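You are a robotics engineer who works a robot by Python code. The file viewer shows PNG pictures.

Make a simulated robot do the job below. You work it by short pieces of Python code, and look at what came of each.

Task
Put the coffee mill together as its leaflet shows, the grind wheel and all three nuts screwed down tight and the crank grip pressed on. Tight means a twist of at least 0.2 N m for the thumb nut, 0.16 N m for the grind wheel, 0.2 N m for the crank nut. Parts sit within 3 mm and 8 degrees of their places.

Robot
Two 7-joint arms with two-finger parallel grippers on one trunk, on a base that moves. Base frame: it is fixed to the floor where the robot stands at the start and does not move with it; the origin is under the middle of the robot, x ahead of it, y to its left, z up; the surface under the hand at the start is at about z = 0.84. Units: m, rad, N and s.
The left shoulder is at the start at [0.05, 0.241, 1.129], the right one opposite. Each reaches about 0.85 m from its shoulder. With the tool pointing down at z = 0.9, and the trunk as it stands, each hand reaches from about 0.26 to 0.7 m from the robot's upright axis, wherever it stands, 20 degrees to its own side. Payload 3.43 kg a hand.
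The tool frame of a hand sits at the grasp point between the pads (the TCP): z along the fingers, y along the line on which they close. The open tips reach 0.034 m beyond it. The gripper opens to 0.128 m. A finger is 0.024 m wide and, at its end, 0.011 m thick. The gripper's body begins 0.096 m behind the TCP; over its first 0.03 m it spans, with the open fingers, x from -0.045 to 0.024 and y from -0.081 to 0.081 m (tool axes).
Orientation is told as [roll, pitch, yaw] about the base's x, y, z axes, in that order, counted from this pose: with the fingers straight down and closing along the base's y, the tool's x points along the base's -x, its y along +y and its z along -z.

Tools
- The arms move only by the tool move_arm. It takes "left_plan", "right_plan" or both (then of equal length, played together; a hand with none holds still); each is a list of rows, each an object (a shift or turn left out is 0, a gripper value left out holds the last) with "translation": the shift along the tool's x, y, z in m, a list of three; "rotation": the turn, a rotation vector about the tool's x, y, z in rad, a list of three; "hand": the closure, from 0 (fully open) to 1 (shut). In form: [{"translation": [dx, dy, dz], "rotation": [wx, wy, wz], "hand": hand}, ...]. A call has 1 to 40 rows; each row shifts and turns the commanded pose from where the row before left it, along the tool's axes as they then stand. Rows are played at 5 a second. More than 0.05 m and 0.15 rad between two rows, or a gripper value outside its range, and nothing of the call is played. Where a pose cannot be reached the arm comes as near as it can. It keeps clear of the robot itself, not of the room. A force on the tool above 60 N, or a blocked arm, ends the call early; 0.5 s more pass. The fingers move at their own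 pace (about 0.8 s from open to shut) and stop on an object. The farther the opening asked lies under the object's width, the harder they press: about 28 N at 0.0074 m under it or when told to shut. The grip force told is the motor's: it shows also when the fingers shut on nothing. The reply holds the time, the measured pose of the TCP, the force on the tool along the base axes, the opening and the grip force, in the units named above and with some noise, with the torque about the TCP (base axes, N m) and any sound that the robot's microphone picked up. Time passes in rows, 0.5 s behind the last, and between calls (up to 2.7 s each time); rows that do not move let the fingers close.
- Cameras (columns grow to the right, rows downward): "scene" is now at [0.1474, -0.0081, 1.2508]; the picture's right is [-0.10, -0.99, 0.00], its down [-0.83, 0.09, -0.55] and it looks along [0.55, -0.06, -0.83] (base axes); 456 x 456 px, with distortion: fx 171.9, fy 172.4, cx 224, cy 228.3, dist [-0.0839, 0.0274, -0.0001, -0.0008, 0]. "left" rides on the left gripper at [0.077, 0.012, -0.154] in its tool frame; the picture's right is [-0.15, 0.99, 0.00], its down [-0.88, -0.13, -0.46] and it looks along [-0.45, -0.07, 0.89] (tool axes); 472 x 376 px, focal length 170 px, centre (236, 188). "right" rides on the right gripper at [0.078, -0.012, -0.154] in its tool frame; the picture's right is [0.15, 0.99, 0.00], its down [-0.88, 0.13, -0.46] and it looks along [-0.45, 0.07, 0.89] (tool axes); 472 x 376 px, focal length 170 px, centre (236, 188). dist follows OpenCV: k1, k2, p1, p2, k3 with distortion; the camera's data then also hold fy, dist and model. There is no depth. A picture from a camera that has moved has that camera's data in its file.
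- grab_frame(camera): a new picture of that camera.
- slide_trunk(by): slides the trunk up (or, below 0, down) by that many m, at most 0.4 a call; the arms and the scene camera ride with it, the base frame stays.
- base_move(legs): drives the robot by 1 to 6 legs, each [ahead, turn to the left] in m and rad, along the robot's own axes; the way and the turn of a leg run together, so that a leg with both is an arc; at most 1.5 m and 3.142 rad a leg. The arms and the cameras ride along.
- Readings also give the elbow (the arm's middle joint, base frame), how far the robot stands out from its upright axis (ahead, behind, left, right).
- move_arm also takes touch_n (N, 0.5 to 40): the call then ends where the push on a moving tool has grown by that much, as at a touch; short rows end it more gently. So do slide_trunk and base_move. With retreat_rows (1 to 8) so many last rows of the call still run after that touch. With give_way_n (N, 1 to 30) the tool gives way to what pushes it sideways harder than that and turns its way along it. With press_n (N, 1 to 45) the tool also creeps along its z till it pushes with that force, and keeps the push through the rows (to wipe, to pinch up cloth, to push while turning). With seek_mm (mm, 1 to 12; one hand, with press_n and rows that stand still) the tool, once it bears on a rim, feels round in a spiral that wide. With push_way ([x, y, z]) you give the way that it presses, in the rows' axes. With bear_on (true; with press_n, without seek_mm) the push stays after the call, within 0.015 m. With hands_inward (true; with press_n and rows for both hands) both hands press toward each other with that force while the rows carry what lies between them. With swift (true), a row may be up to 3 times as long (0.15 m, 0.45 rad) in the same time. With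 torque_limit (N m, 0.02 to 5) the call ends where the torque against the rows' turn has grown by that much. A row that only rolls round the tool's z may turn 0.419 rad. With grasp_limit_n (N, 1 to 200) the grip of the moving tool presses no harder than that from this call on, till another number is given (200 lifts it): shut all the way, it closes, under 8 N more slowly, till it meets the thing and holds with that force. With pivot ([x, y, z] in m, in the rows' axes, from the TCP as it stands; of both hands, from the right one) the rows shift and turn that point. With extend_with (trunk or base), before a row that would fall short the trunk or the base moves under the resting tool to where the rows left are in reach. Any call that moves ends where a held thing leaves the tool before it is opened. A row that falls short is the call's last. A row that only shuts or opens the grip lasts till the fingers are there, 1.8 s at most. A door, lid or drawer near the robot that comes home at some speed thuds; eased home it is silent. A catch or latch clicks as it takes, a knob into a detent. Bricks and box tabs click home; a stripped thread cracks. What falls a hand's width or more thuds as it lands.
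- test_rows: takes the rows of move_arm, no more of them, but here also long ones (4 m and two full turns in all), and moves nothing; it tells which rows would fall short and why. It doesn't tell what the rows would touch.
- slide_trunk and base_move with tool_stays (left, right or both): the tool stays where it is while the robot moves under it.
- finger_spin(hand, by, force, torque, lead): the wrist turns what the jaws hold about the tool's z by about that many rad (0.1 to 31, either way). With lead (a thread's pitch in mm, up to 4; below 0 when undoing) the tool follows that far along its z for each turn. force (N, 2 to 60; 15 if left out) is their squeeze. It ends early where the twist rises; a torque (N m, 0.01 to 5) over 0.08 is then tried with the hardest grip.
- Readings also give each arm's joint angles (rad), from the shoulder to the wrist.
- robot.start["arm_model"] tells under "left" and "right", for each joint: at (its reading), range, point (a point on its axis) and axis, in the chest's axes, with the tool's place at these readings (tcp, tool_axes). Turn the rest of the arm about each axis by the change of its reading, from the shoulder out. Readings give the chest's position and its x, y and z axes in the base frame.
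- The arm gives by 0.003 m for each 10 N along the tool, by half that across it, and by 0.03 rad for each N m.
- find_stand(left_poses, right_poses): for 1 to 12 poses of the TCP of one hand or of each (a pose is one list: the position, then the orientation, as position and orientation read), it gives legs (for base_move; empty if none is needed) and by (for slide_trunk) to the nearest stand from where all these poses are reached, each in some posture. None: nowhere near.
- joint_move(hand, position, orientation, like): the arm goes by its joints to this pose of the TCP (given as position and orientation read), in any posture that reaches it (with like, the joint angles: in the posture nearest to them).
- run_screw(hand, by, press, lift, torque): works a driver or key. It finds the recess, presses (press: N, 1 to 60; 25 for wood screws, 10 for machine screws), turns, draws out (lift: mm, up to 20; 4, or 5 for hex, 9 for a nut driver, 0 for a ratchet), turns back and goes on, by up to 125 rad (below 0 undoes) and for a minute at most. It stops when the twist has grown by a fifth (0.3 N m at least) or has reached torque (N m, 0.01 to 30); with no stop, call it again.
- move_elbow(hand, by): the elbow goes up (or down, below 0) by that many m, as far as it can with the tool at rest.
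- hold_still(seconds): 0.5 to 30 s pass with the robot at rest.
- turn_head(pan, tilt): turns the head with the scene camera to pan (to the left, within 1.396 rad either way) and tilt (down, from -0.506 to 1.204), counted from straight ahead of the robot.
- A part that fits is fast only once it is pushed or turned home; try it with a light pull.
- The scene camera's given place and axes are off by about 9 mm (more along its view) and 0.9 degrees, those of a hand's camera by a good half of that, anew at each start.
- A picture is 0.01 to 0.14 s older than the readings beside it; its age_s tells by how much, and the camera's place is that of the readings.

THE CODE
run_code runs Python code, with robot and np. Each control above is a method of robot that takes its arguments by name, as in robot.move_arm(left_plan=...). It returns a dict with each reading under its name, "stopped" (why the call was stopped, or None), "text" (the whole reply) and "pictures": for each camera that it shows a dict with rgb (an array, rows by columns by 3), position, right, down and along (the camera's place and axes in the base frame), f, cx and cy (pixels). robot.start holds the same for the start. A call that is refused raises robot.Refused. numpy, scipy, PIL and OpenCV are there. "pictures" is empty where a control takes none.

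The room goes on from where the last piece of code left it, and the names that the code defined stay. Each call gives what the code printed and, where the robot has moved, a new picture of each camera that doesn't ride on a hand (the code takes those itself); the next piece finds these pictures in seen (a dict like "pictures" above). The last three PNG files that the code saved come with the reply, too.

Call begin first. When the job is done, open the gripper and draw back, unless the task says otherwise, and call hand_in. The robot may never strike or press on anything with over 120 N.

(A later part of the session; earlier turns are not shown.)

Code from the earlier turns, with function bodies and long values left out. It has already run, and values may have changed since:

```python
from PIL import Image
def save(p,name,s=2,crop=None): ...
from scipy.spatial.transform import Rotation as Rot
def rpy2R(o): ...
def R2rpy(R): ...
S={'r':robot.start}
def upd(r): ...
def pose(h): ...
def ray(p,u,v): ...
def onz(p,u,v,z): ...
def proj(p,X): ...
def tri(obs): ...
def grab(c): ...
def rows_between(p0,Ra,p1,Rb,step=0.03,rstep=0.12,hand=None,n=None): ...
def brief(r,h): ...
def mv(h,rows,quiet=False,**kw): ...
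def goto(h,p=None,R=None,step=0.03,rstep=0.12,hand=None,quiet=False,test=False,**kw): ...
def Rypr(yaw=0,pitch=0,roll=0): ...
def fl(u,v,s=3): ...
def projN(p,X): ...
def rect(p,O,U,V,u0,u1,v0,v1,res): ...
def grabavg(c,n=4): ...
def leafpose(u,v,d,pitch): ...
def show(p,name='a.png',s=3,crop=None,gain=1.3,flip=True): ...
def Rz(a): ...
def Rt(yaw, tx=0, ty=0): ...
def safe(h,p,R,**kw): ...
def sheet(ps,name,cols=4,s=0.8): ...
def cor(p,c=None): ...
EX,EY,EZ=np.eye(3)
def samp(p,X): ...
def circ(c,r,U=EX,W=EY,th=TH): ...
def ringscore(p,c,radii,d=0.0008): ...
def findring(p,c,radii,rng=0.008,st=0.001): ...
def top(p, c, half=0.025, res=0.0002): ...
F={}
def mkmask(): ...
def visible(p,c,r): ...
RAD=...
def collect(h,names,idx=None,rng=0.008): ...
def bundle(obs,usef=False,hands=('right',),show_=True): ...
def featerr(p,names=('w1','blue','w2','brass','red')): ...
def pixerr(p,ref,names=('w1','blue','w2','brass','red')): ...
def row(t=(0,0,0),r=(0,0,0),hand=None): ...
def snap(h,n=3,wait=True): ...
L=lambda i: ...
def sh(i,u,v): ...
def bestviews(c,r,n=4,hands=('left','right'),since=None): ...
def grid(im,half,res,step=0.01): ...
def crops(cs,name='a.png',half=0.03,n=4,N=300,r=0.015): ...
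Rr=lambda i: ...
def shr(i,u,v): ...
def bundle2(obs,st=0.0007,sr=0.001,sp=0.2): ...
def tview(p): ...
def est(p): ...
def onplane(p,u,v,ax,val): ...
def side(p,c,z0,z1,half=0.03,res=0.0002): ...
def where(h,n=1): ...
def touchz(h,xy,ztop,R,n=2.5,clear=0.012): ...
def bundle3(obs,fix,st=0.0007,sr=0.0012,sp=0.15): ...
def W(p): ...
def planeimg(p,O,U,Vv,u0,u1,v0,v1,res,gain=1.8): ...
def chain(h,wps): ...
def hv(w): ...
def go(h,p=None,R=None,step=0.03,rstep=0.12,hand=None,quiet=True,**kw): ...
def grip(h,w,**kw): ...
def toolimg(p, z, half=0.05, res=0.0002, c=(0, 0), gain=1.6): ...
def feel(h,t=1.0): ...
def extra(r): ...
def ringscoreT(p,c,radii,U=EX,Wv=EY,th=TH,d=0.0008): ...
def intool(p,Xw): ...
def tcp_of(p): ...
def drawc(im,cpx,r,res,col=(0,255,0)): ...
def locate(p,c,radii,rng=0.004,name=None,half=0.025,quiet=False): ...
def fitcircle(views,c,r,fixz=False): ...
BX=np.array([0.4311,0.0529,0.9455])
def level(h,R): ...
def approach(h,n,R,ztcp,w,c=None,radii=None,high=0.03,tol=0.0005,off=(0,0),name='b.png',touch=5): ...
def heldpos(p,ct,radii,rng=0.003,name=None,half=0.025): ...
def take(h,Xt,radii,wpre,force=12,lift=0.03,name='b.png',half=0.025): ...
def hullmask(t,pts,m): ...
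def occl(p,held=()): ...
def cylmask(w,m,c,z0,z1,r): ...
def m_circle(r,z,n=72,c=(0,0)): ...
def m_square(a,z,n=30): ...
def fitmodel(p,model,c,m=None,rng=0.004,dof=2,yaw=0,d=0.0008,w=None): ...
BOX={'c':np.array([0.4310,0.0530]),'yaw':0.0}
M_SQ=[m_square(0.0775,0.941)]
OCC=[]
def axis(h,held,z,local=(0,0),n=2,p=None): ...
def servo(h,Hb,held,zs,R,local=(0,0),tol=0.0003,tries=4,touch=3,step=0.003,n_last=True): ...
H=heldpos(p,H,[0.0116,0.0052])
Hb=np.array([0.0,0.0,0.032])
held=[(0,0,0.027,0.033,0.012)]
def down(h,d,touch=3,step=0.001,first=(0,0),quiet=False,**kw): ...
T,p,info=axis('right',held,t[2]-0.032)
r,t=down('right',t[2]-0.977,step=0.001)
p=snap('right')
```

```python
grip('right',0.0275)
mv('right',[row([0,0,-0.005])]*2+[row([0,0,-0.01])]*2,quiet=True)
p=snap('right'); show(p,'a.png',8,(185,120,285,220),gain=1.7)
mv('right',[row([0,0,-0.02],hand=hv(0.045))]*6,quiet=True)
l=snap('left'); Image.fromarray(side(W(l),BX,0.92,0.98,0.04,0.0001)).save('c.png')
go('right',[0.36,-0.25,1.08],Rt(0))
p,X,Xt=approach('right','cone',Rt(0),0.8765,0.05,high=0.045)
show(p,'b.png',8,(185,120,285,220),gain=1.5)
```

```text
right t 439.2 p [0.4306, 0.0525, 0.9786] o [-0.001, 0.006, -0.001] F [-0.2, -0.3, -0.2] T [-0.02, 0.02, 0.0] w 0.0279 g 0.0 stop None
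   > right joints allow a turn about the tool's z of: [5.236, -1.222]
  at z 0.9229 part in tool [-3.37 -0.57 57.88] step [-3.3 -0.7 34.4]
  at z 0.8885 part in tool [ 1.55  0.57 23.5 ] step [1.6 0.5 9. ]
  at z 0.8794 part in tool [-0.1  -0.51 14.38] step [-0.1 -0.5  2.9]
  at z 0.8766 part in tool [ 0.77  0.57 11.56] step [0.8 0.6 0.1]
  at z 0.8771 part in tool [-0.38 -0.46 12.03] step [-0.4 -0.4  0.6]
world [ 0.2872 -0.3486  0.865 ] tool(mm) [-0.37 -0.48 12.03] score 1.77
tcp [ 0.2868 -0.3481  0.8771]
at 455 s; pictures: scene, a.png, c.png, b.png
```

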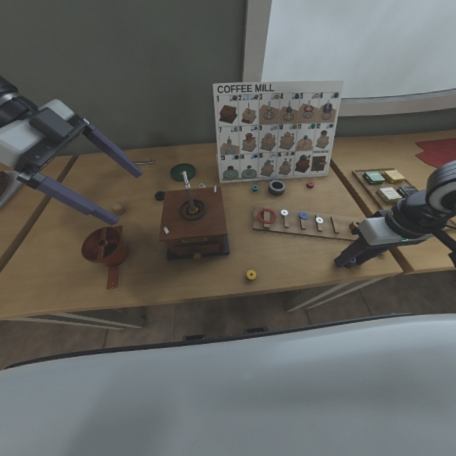

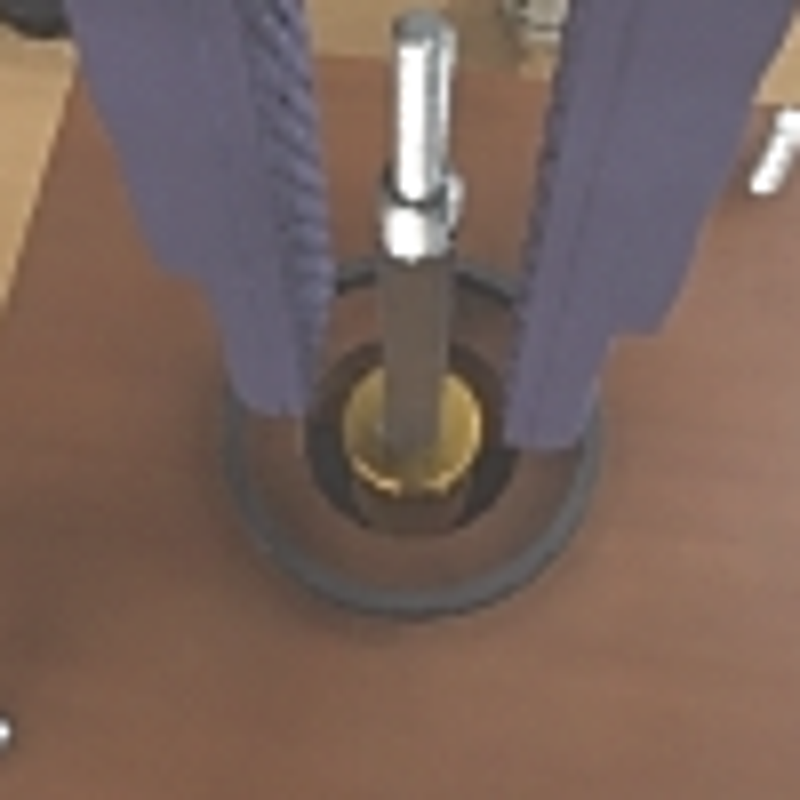

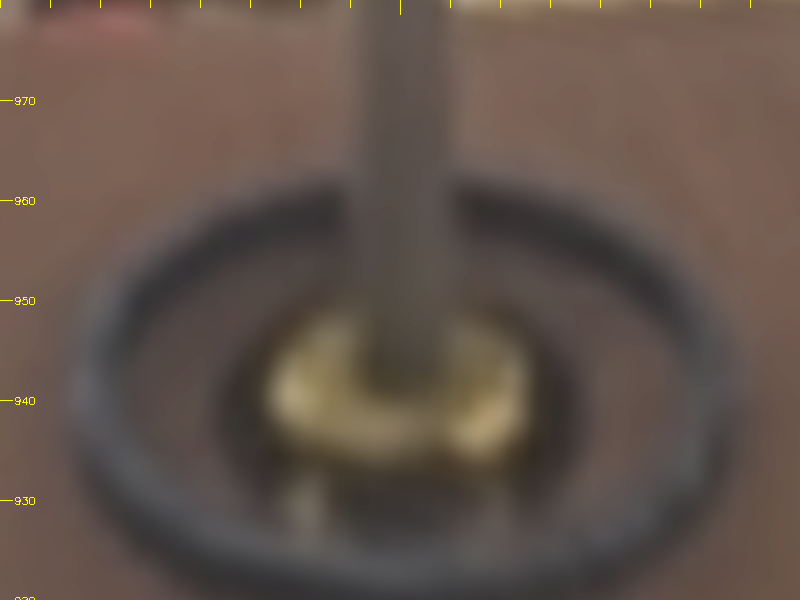

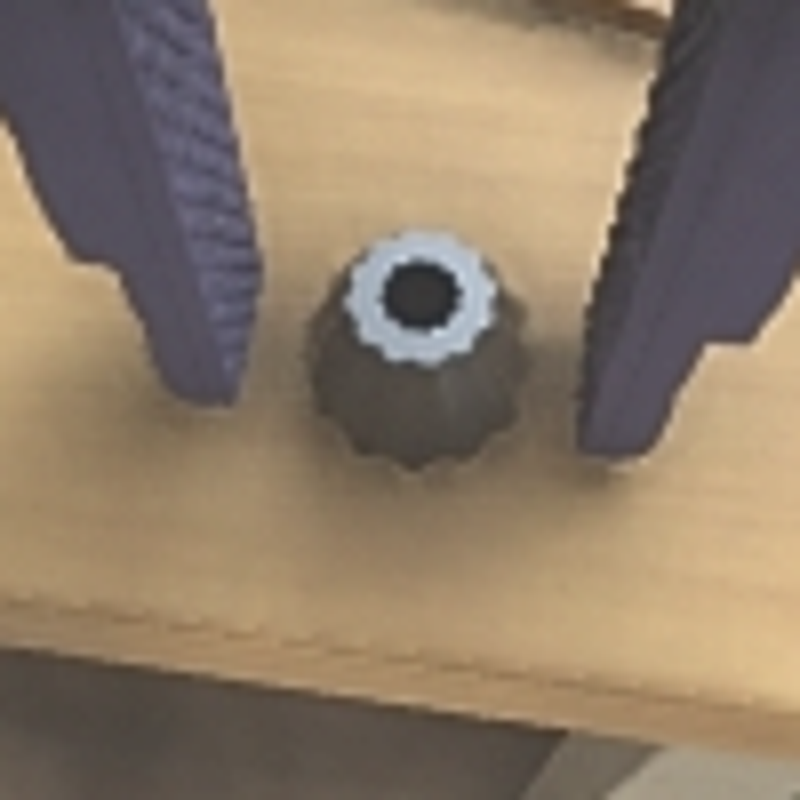

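```python
down('right',0.0014,step=0.0007)
p=snap('right',2); X,Xt=locate(p,F['cone'],RAD['cone'])
p,H=take('right',Xt,RAD['cone'],0.039,18)
show(p,'a.png',8,(185,120,285,220),gain=1.5)
```

```text
down: tcp [ 0.287  -0.3475  0.8752] F [-0.1, -0.1, -0.8] T [-0.01, 0.02, 0.0] w 0.0498 free []
world [ 0.2869 -0.3479  0.865 ] tool(mm) [ 0.05 -0.56 10.18] score 1.75
right t 457.3 p [0.2867, -0.3481, 0.8747] o [0.004, 0.001, 0.001] F [-0.1, 1.4, -0.3] T [-0.04, 0.04, -0.01] w 0.0321 g 17.2 stop None
   > right joints allow a turn about the tool's z of: [5.236, -0.524]
held at (tool mm) [-0.34  0.13 10.18] score 1.77
held at (tool mm) [-0.38  0.1  10.18] score 1.73
width 0.0321 force 17.0 [0.6, 0.4, -1.3]
at 460 s; pictures: scene, b.png, a.png
```

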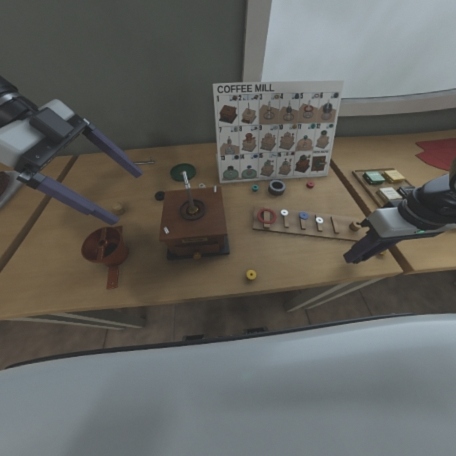

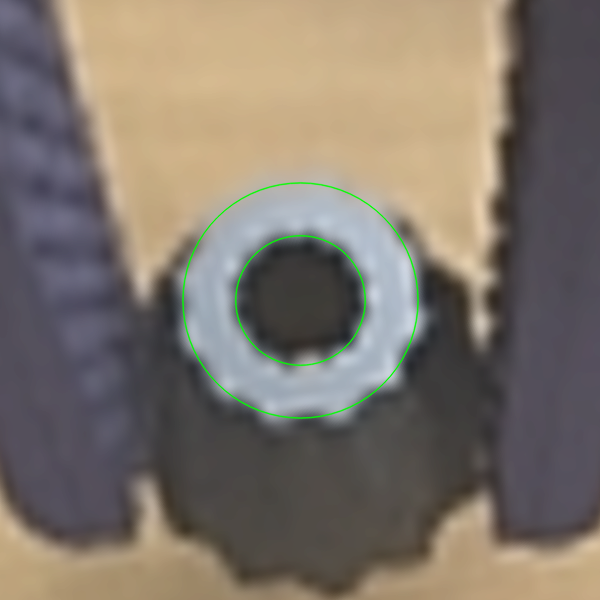

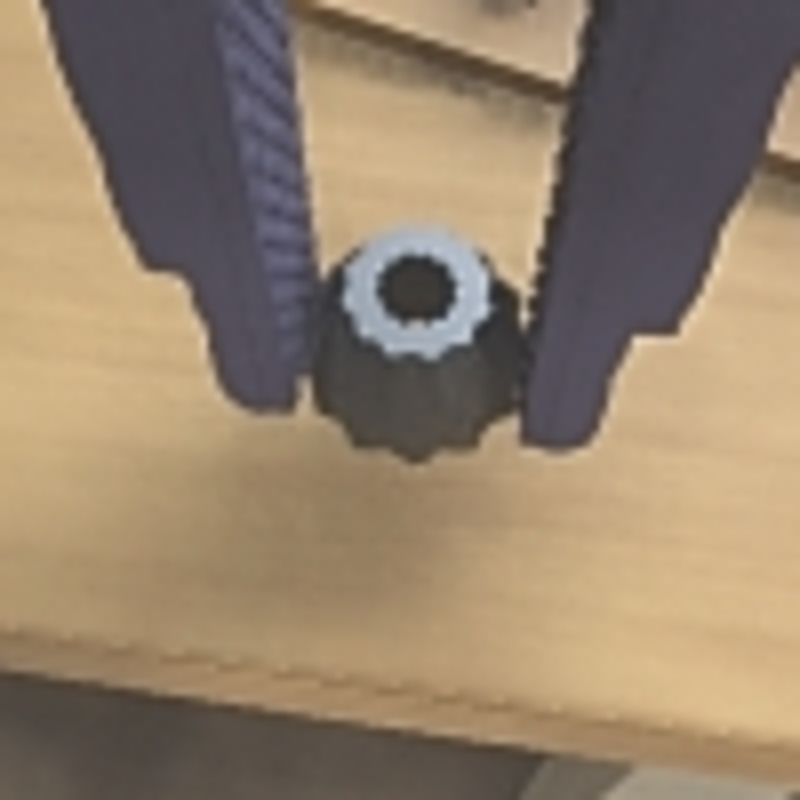

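```python
def slide(h,Hb,held,zb,touch=3.5,seg=0.025,step=0.002,local=(0,0),maxstall=3):
    """lower the tool point Hb to the height zb along the mill's axis, re-centring on the way"""
    stall=0
    for it in range(20):
        t,Ra=where(h); z=(t+Ra@Hb)[2]
        T,p,info=axis(h,held,z,local); e=T-Hb; t,Ra=tcp_of(p); z=(t+Ra@Hb)[2]
        print('  z %.4f'%z,'err',np.round(e[:2]*1000,2),'box',np.round(info[0][:2]*1000,1),'F',S['r'][h+'_contact_force'])
        if z<zb+0.0008: return p,True
        if stall>=maxstall: return p,False
        d=min(seg,z-zb)
        r,t2=down(h,d,touch,step if z-zb>0.008 else 0.001,first=e[:2]*0.6,quiet=True)
        if r['stopped']:
            print('   touch at %.4f'%(t2+Ra@Hb)[2],[x for x in extra(r) if 'force on the tool changed' not in x])
            stall=stall+1 if t[2]-t2[2]<0.0012 else 1
    return p,False
go('right',[0.30,-0.33,1.0],Rt(0))
go('right',[0.40,-0.1,1.12],Rt(0))
go('right',[BX[0],BX[1],1.112],Rt(0))
p=snap('right'); H=heldpos(p,H,RAD['cone'])
Hb=np.array([-0.0003,0.0,0.0352]); held=[(0,0,0.010,0.0352,0.017)]
p,ok=servo('right',Hb,held,[1.064,1.045,1.032],Rt(0),tries=1)
if ok: p,ok=slide('right',Hb,held,0.9465)
print(ok); show(p,'a.png',8,(185,120,285,220),gain=1.7)
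```

```text
held at (tool mm) [-0.7   0.29 10.18] score 0.82
  z 1.0764 err [ 2.67  1.16 12.42] box [431.2  51.3] -0.0004 sc 5.4 86
  z 1.0636 err [-1.02 -0.88 18.59] box [431.   52.6] -0.0005 sc 5.6 84
  z 1.0445 err [-0.63 -0.37 12.51] box [431.   53.4] -0.0012 sc 5.5 84
  z 1.0324 err [0.17 0.16 0.39] box [431.6  52.6] 0.0000 sc 5.6 83
  z 1.0326 err [0.18 0.11] box [431.6  52.5] F [0.6, -0.1, -0.8]
  z 1.0073 err [-0.36  0.08] box [431.4  52.5] F [0.4, -0.5, -1.5]
  z 0.9824 err [-0.01 -0.5 ] box [430.7  53.1] F [-0.7, 0.3, -1.0]
  z 0.9579 err [0.57 1.28] box [431.6  52.5] F [-1.1, 0.0, -1.3]
  z 0.9479 err [0.14 0.23] box [430.6  53.5] F [-0.2, 0.3, -0.8]
  z 0.9447 err [-0.09 -0.68] box [431.4  53.4] F [0.6, 0.6, -0.9]
True
at 487 s; pictures: scene, a.png
```

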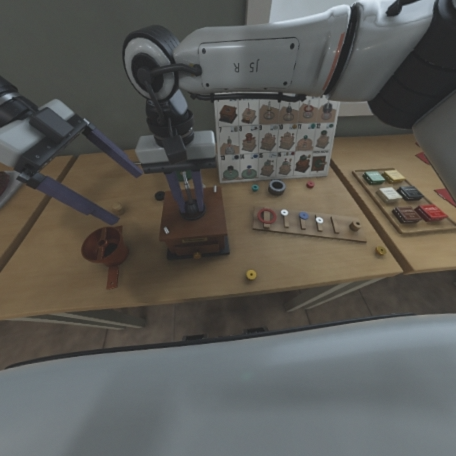

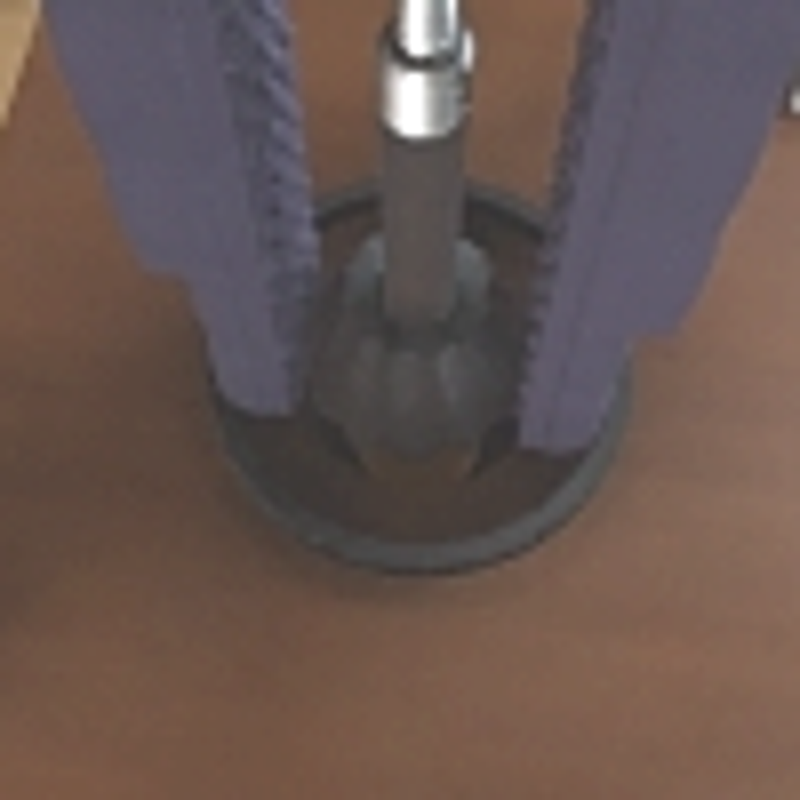

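```python
mv('right',[row([0,0,-0.0012])],quiet=True)
grip('right',0.037)
mv('right',[row([0,0,-0.005])]*2+[row([0,0,-0.01])]*2,quiet=True)
p=snap('right'); show(p,'a.png',8,(185,120,285,220),gain=1.7)
mv('right',[row([0,0,-0.02],hand=hv(0.07))]*6,quiet=True)
l=snap('left'); Image.fromarray(side(W(l),BX,0.92,0.99,0.04,0.0001)).save('c.png')
go('right',[0.45,-0.15,1.08],Rt(-0.2))
F['red']=np.array([0.454,-0.1584,0.860])
p,X,Xt=approach('right','red',Rt(-0.2),0.8885,0.072,high=0.035,tol=0.0007)
show(p,'b.png',6,(165,110,305,230),gain=1.5)
```

```text
right t 488.6 p [0.4298, 0.0539, 0.9827] o [-0.003, 0.002, 0.001] F [0.7, -0.1, -0.4] T [0.02, 0.01, 0.0] w 0.0374 g 0.1 stop None
   > right joints allow a turn about the tool's z of: [5.236, -1.222]
  at z 0.9242 part in tool [ 1.18  0.13 64.18] step [ 1.1 -0.3 23.7]
  at z 0.9016 part in tool [-0.59 -0.47 41.56] step [-0.6 -0.5 10.1]
  at z 0.8917 part in tool [ 0.63 -0.67 31.7 ] step [ 0.6 -0.4  3.2]
  at z 0.8874 part in tool [ 0.72  0.47 27.4 ] step [ 0.7  0.3 -1.1]
  at z 0.8889 part in tool [ 0.39 -0.48 28.91] step [ 0.4 -0.4  0.4]
world [ 0.4547 -0.1588  0.86  ] tool(mm) [ 0.42 -0.4  28.86] score 1.75
tcp [ 0.4551 -0.1586  0.8889]
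at 503 s; pictures: scene, a.png, c.png, b.png
```

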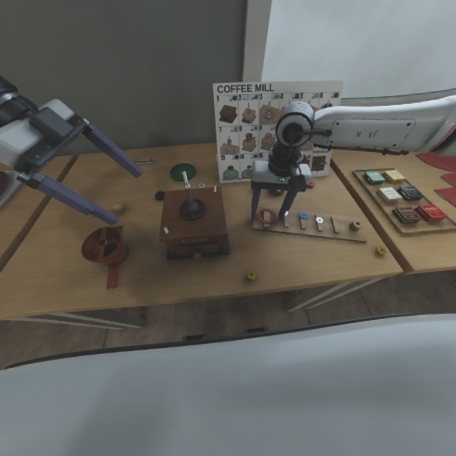

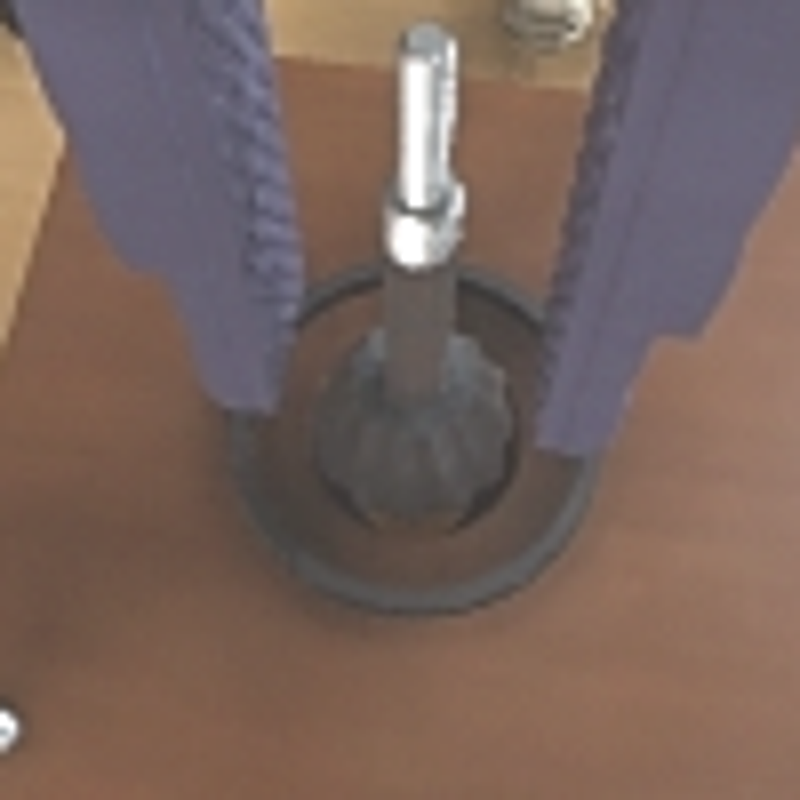

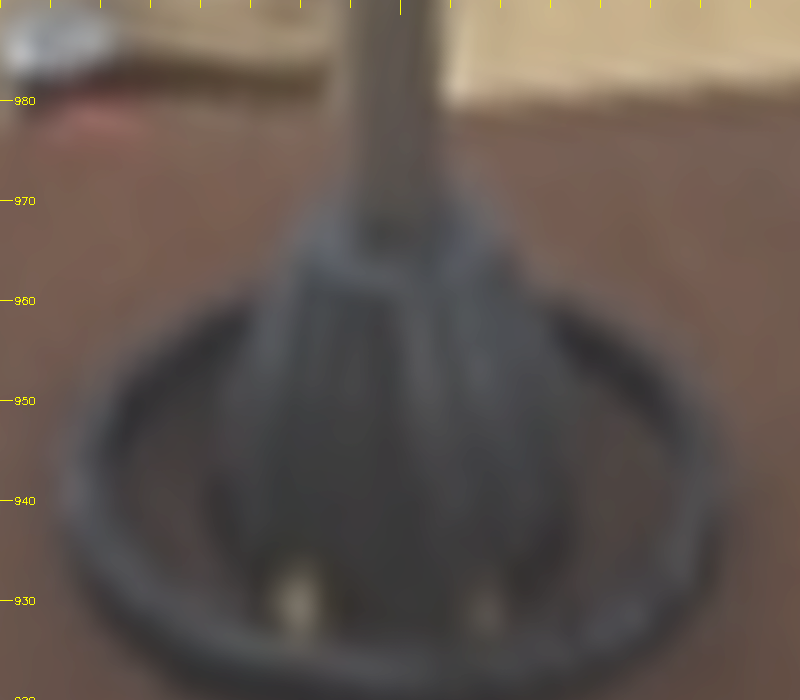

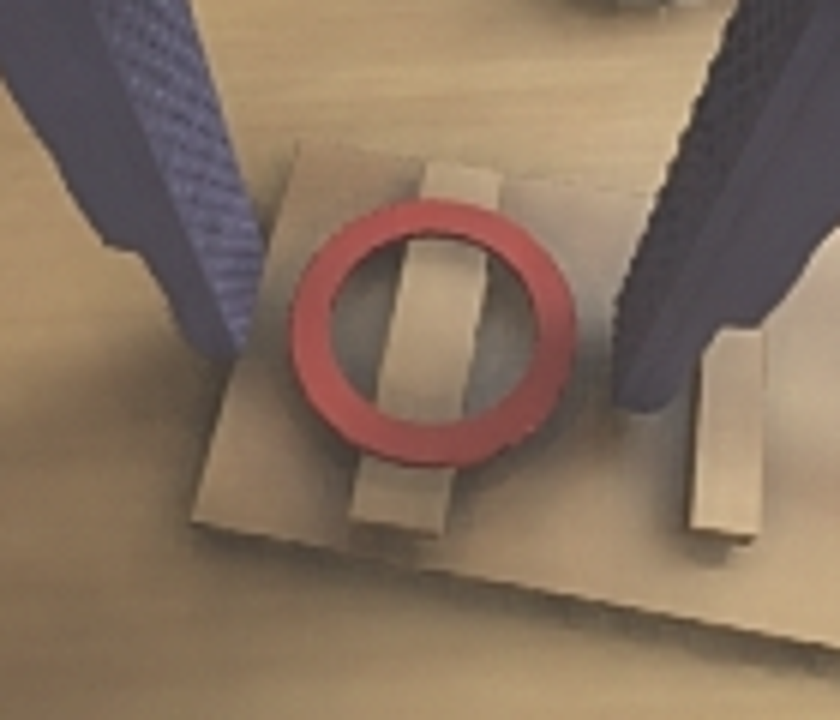

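```python
p,H=take('right',Xt,RAD['red'],0.063,14,half=0.04)
show(p,'a.png',6,(150,110,305,230),gain=1.5)
go('right',[0.455,-0.17,0.96],Rt(-0.2))
p=snap('right'); show(p,'c.png',4,(100,100,305,250),gain=1.5); locate(p,F['w1'],RAD['w1']); print(F['w1'])
```

```text
right t 504.7 p [0.4556, -0.1583, 0.8893] o [0.003, 0.0, -0.198] F [-1.0, -0.3, 1.0] T [0.0, 0.02, 0.0] w 0.0571 g 13.7 stop None
   > right joints allow a turn about the tool's z of: [4.887, -1.047]
held at (tool mm) [ 0.39  0.1  28.86] score 1.67
held at (tool mm) [ 1.32  0.22 28.86] score 1.90
width 0.0571 force 13.2 [-0.4, 0.2, -0.3]
world [ 0.4613 -0.2165  0.8584] tool(mm) [-15.78 -43.89 101.64] score 1.40
[ 0.4618 -0.2168  0.8584]
at 508 s; pictures: scene, b.png, a.png, c.png
```

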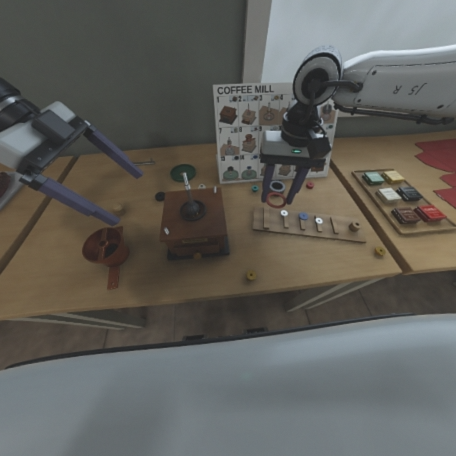

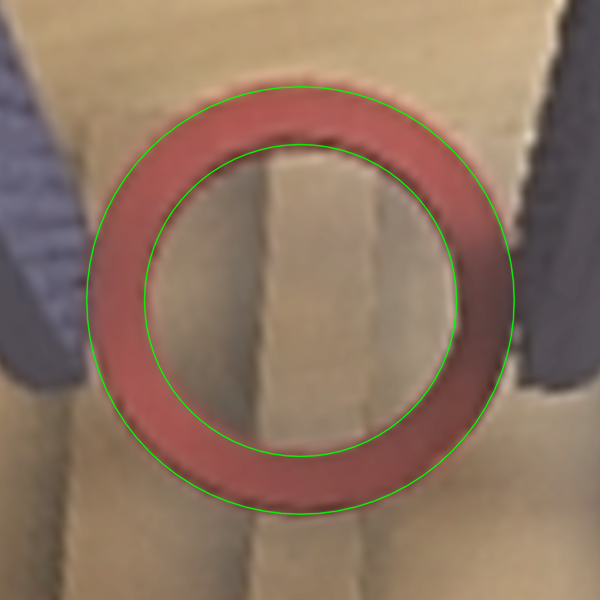

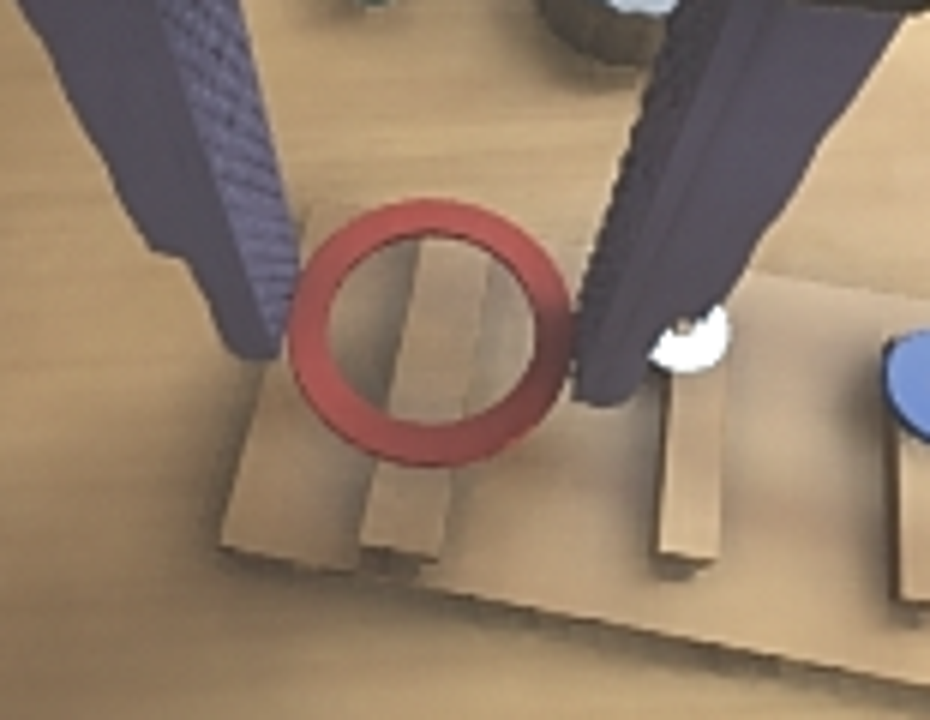

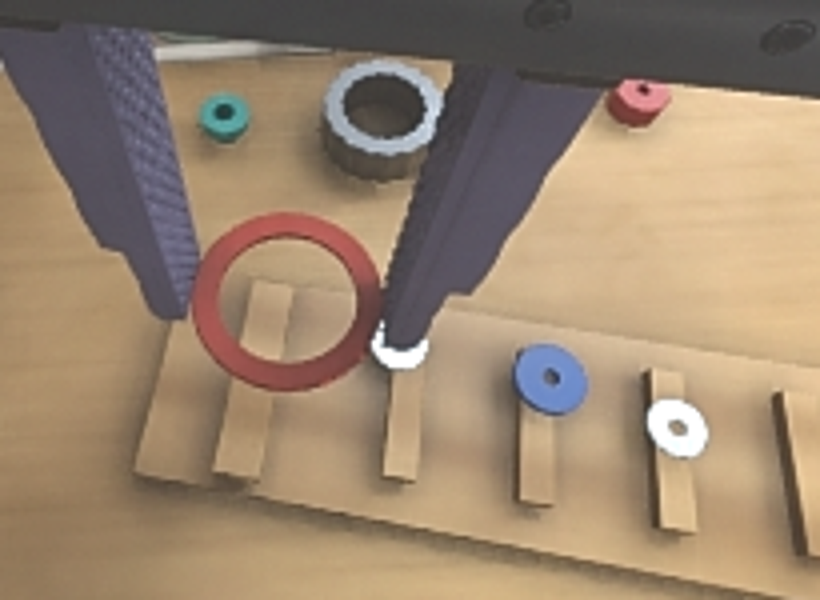

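```python
go('right',[0.45,-0.12,1.12],Rt(0))
go('right',[BX[0],BX[1],1.11],Rt(0))
Hb=np.array([0.0004,0.0001,0.032]); held=[(0,0,0.028,0.033,0.029)]
OCC[:]=[(0,0,0.94,0.968,0.017)]
p,ok=servo('right',Hb,held,[1.05,1.0,0.972,0.953,0.950],Rt(0),tries=4,tol=0.0004,step=0.004)
print(ok); show(p,'a.png',8,(175,120,295,230),gain=1.7)
l=snap('left'); Image.fromarray(side(W(l),BX,0.91,0.99,0.05,0.0001)).save('c.png')
```

```text
z 1.0774 err [ 2.21  1.63 27.43] box [431.4  52.7] -0.0017 sc 5.3 74
  z 1.0509 err [-1.46  0.33 50.94] box [431.7  53.3] 0.0004 sc 5.5 73
  z 0.9986 err [ 0.39 -0.22 26.6 ] box [432.   53.2] -0.0014 sc 5.8 79
  z 0.9723 err [-0.12 -0.39 19.31] box [430.9  52.6] -0.0016 sc 5.9 79
  z 0.9539 err [-0.15  0.66  3.89] box [431.3  52.8] -0.0009 sc 6.1 79
  z 0.9492 err [ 0.02  0.7  -0.77] box [430.8  52.4] 0.0021 sc 5.9 78
  z 0.9493 err [ 0.06  0.69 -0.72] box [430.9  52.4] 0.0024 sc 6.0 78
  z 0.9494 err [ 0.01 -0.38 -0.55] box [431.   53.6] -0.0005 sc 6.2 79
True
at 526 s; pictures: scene, a.png, c.png
```

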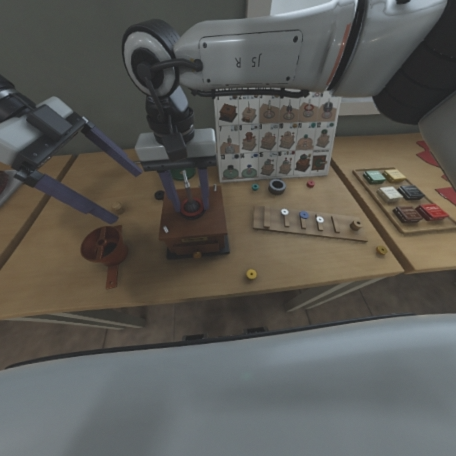

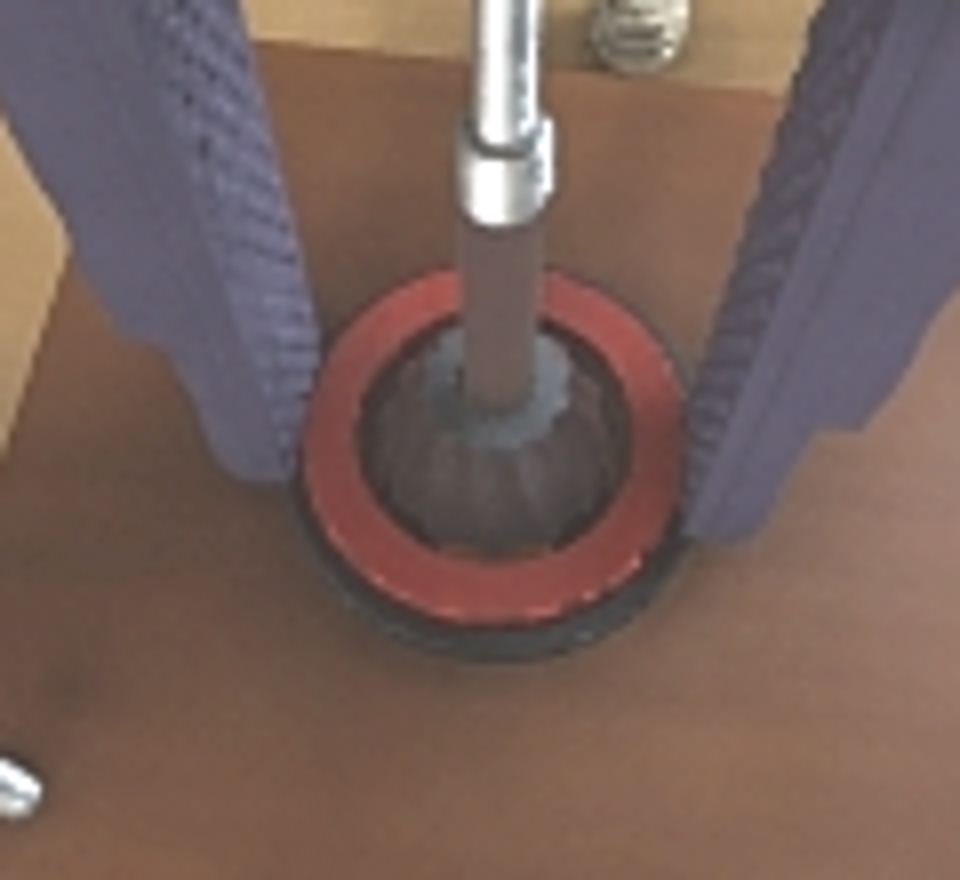

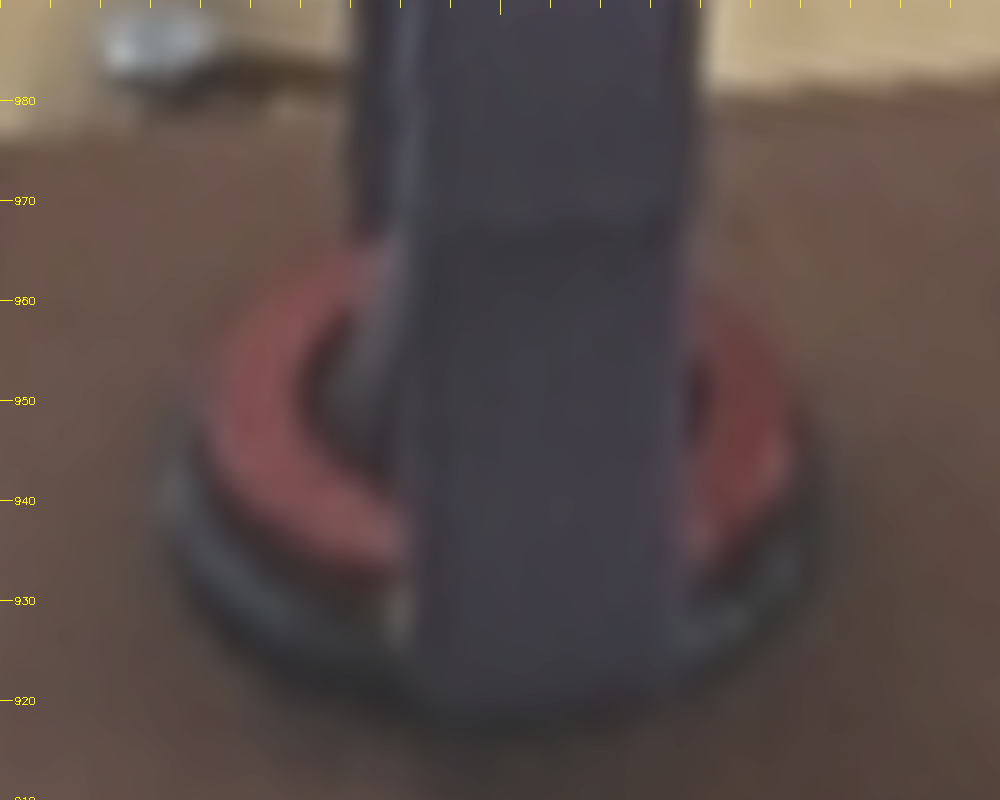

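```python
r,t=down('right',0.0015,step=0.0008)
T,p,info=axis('right',held,t[2]-0.032); e=T-Hb; print(e*1000)
for k in range(4):
    if np.abs(e[:2]).max()<0.0006: break
    mv('right',[row([e[0]*0.7,e[1]*0.7,0])],quiet=True); T,p,info=axis('right',held,t[2]-0.032); e=T-Hb; print(e*1000,S['r']['right_contact_force'])
grip('right',0.064)
mv('right',[row([0,0,-0.005])]*2+[row([0,0,-0.01])]*2,quiet=True)
p=snap('right'); show(p,'a.png',8,(175,110,295,220),gain=1.7)
l=snap('left'); Image.fromarray(side(W(l),BX,0.91,0.99,0.05,0.0001)).save('c.png')
```

```text
down: tcp [0.4315 0.0552 0.9803] F [-1.3, 0.6, 0.5] T [-0.01, 0.02, -0.03] w 0.0571 free []
[ 0.2956 -1.2881 -0.052 ]
[ 0.1359 -0.2476  0.0538] [0.2, -0.2, 0.1]
right t 528.7 p [0.4305, 0.0525, 0.9805] o [0.002, -0.005, -0.005] F [0.0, 0.1, 0.3] T [0.01, -0.02, -0.01] w 0.0642 g 0.1 stop None
   > right joints allow a turn about the tool's z of: [4.887, -1.222]
at 531 s; pictures: scene, a.png, c.png
```

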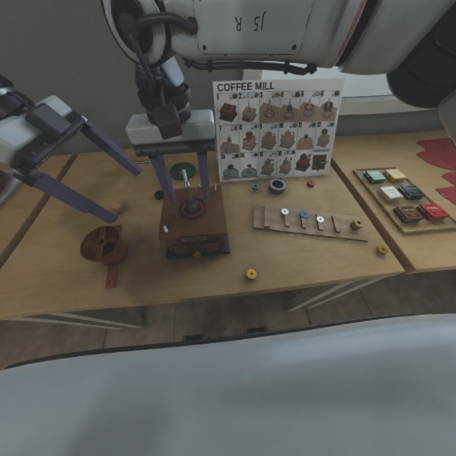

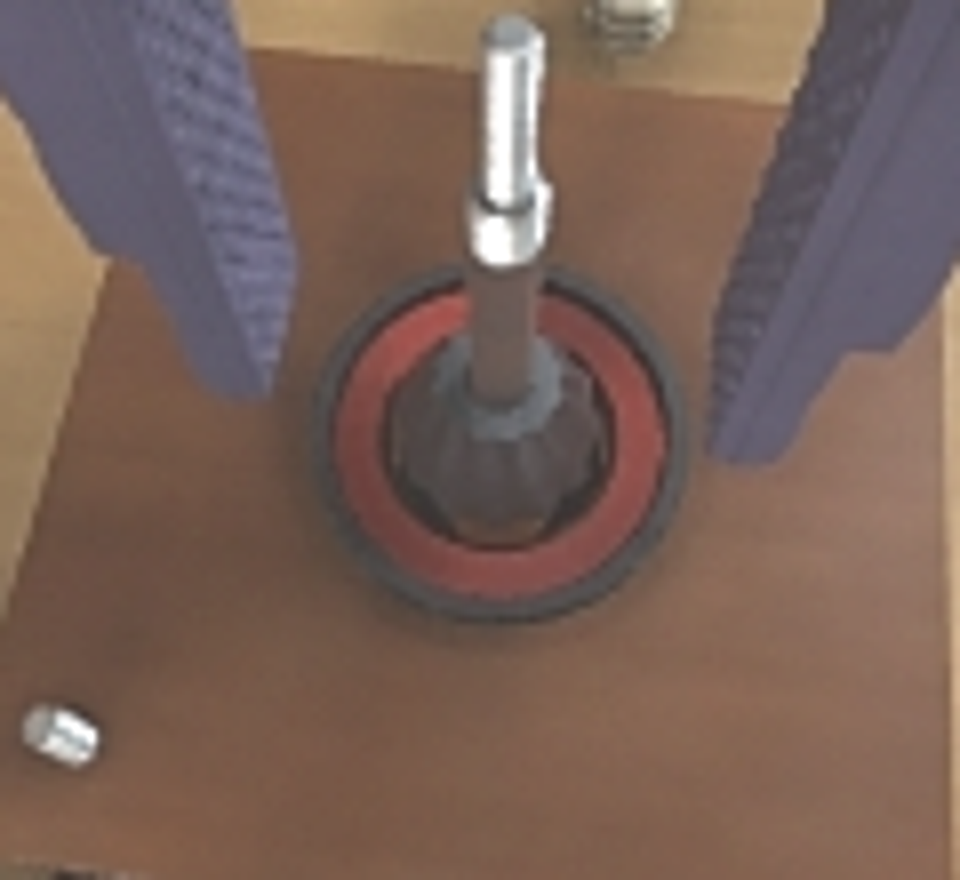

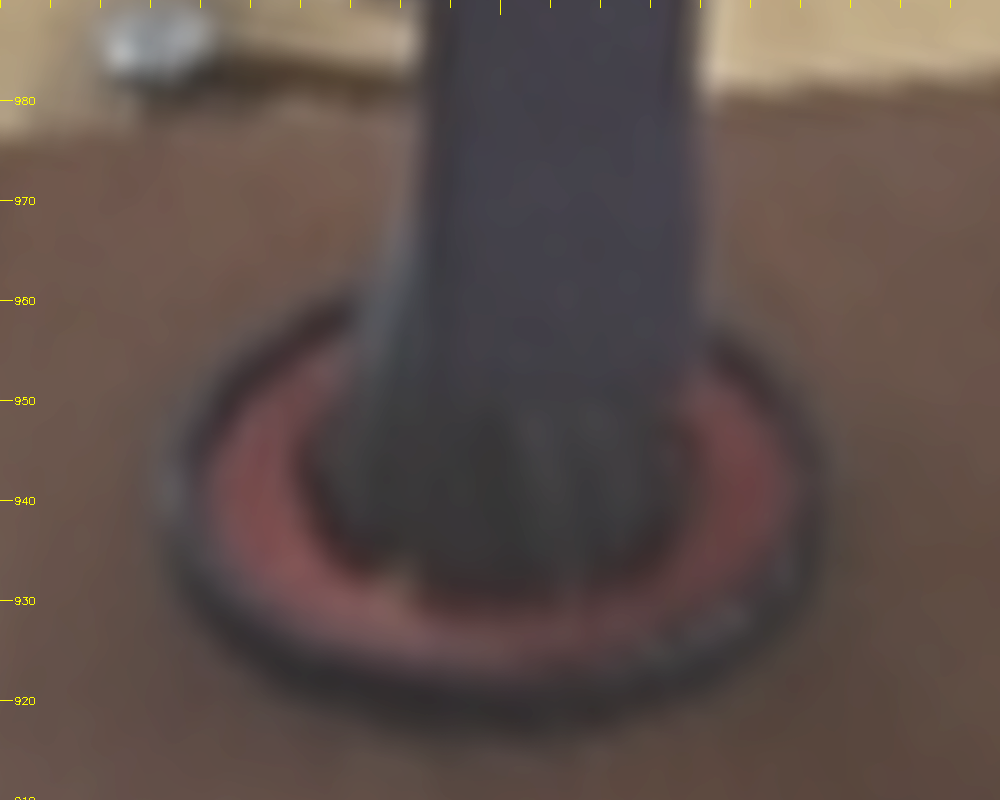

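```python
mv('right',[row([0,0,-0.02],hand=hv(0.072))]*5,quiet=True)
go('right',[0.52,-0.2,1.08],Rt(0))
F['burr']=np.array([0.577,-0.2255,0.8645])
p,X,Xt=approach('right','burr',Rt(0),0.882,0.072,high=0.04,tol=0.0007)
p,H=take('right',Xt,RAD['burr'],0.062,18,half=0.04)
show(p,'a.png',6,(150,110,305,230),gain=1.5)
```

```text
at z 0.9175 part in tool [-1.12 -0.19 52.99] step [-1.1 -0.3 23.5]
  at z 0.8971 part in tool [-0.45 -0.01 32.62] step [-0.4  0.1 12.1]
  at z 0.8860 part in tool [ 0.08 -0.37 21.55] step [ 0.1 -0.4  4.1]
  at z 0.8807 part in tool [-1.06 -0.46 16.24] step [-1.1 -0.5 -1.3]
  at z 0.8827 part in tool [ 0.25  0.62 18.2 ] step [0.3 0.7 0.7]
world [ 0.578  -0.2262  0.8645] tool(mm) [ 0.58 -0.51 17.78] score 2.12
tcp [ 0.5786 -0.2256  0.8823]
right t 546.3 p [0.5773, -0.2252, 0.8797] o [-0.003, 0.001, 0.001] F [0.2, 0.0, -0.2] T [0.03, -0.01, 0.0] w 0.0575 g 16.7 stop None
   > right joints allow a turn about the tool's z of: [5.585, -0.349]
held at (tool mm) [-0.12  0.03 17.78] score 1.98
held at (tool mm) [-0.48  0.09 17.78] score 1.87
width 0.0575 force 16.7 [-0.6, 0.3, -3.4]
at 549 s; pictures: scene, b.png, a.png
```

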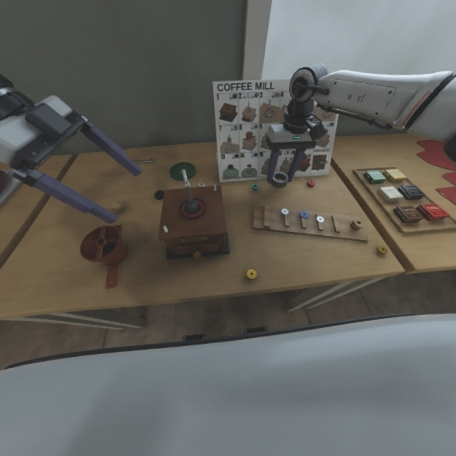

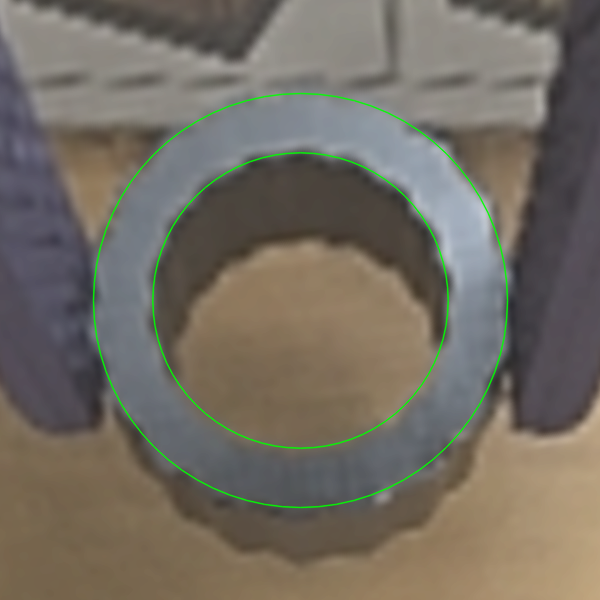

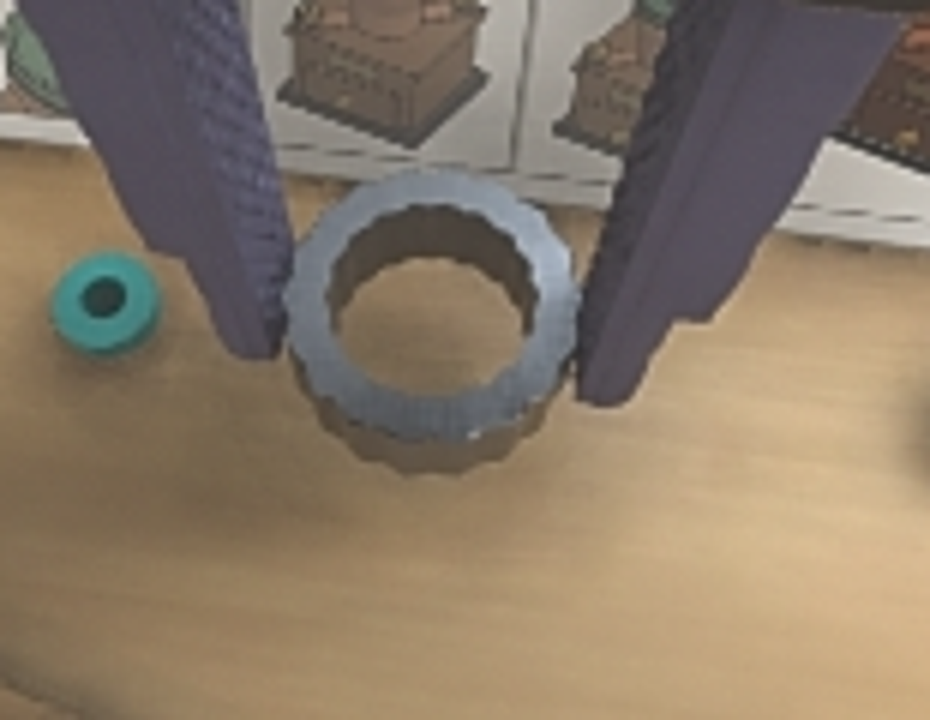

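```python
go('right',[0.53,-0.2,1.0],Rt(0))
go('right',[0.46,-0.08,1.125],Rt(0))
go('right',[BX[0],BX[1],1.12],Rt(0))
Hb=np.array([0.0,0.0,0.041]); held=[(0,0,0.016,0.042,0.029)]
p,ok=servo('right',Hb,held,[1.05,1.0,0.975,0.955,0.949],Rt(0),tries=3,tol=0.0004,step=0.004)
if ok:
    r,t=down('right',0.010,step=0.001); print('bottom at',t[2]-0.041)
T,p,info=axis('right',held,0.944); print((T-Hb)*1000)
show(p,'a.png',8,(175,120,295,230),gain=1.7)
l=snap('left'); Image.fromarray(side(W(l),BX,0.91,0.99,0.05,0.0001)).save('c.png')
```

```text
z 1.0765 err [-0.81 -0.4  26.55] box [431.5  52.8] -0.0012 sc 5.4 73
  z 1.0513 err [-0.53 -0.65 51.28] box [431.4  53. ] -0.0005 sc 5.4 73
  z 1.0003 err [-0.18 -0.41 25.34] box [431.5  52.7] -0.0017 sc 5.8 71
  z 0.9743 err [-0.37  0.9  19.33] box [430.9  52.8] 0.0006 sc 6.0 78
  z 0.9550 err [-0.24 -0.84  5.98] box [430.4  53.2] -0.0007 sc 6.1 80
  z 0.9504 err [-0.34  0.62  1.36] box [431.4  53.1] -0.0002 sc 6.0 79
  z 0.9488 err [-0.05 -0.31 -0.19] box [430.9  53.8] 0.0001 sc 6.1 80
down: tcp [0.4314 0.053  0.9831] F [-0.9, -0.1, -2.4] T [0.03, 0.0, 0.03] w 0.0575 STOP []
bottom at 0.9421077357191426
[ 0.7854  0.4719 -1.7779]
at 570 s; pictures: scene, a.png, c.png
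```

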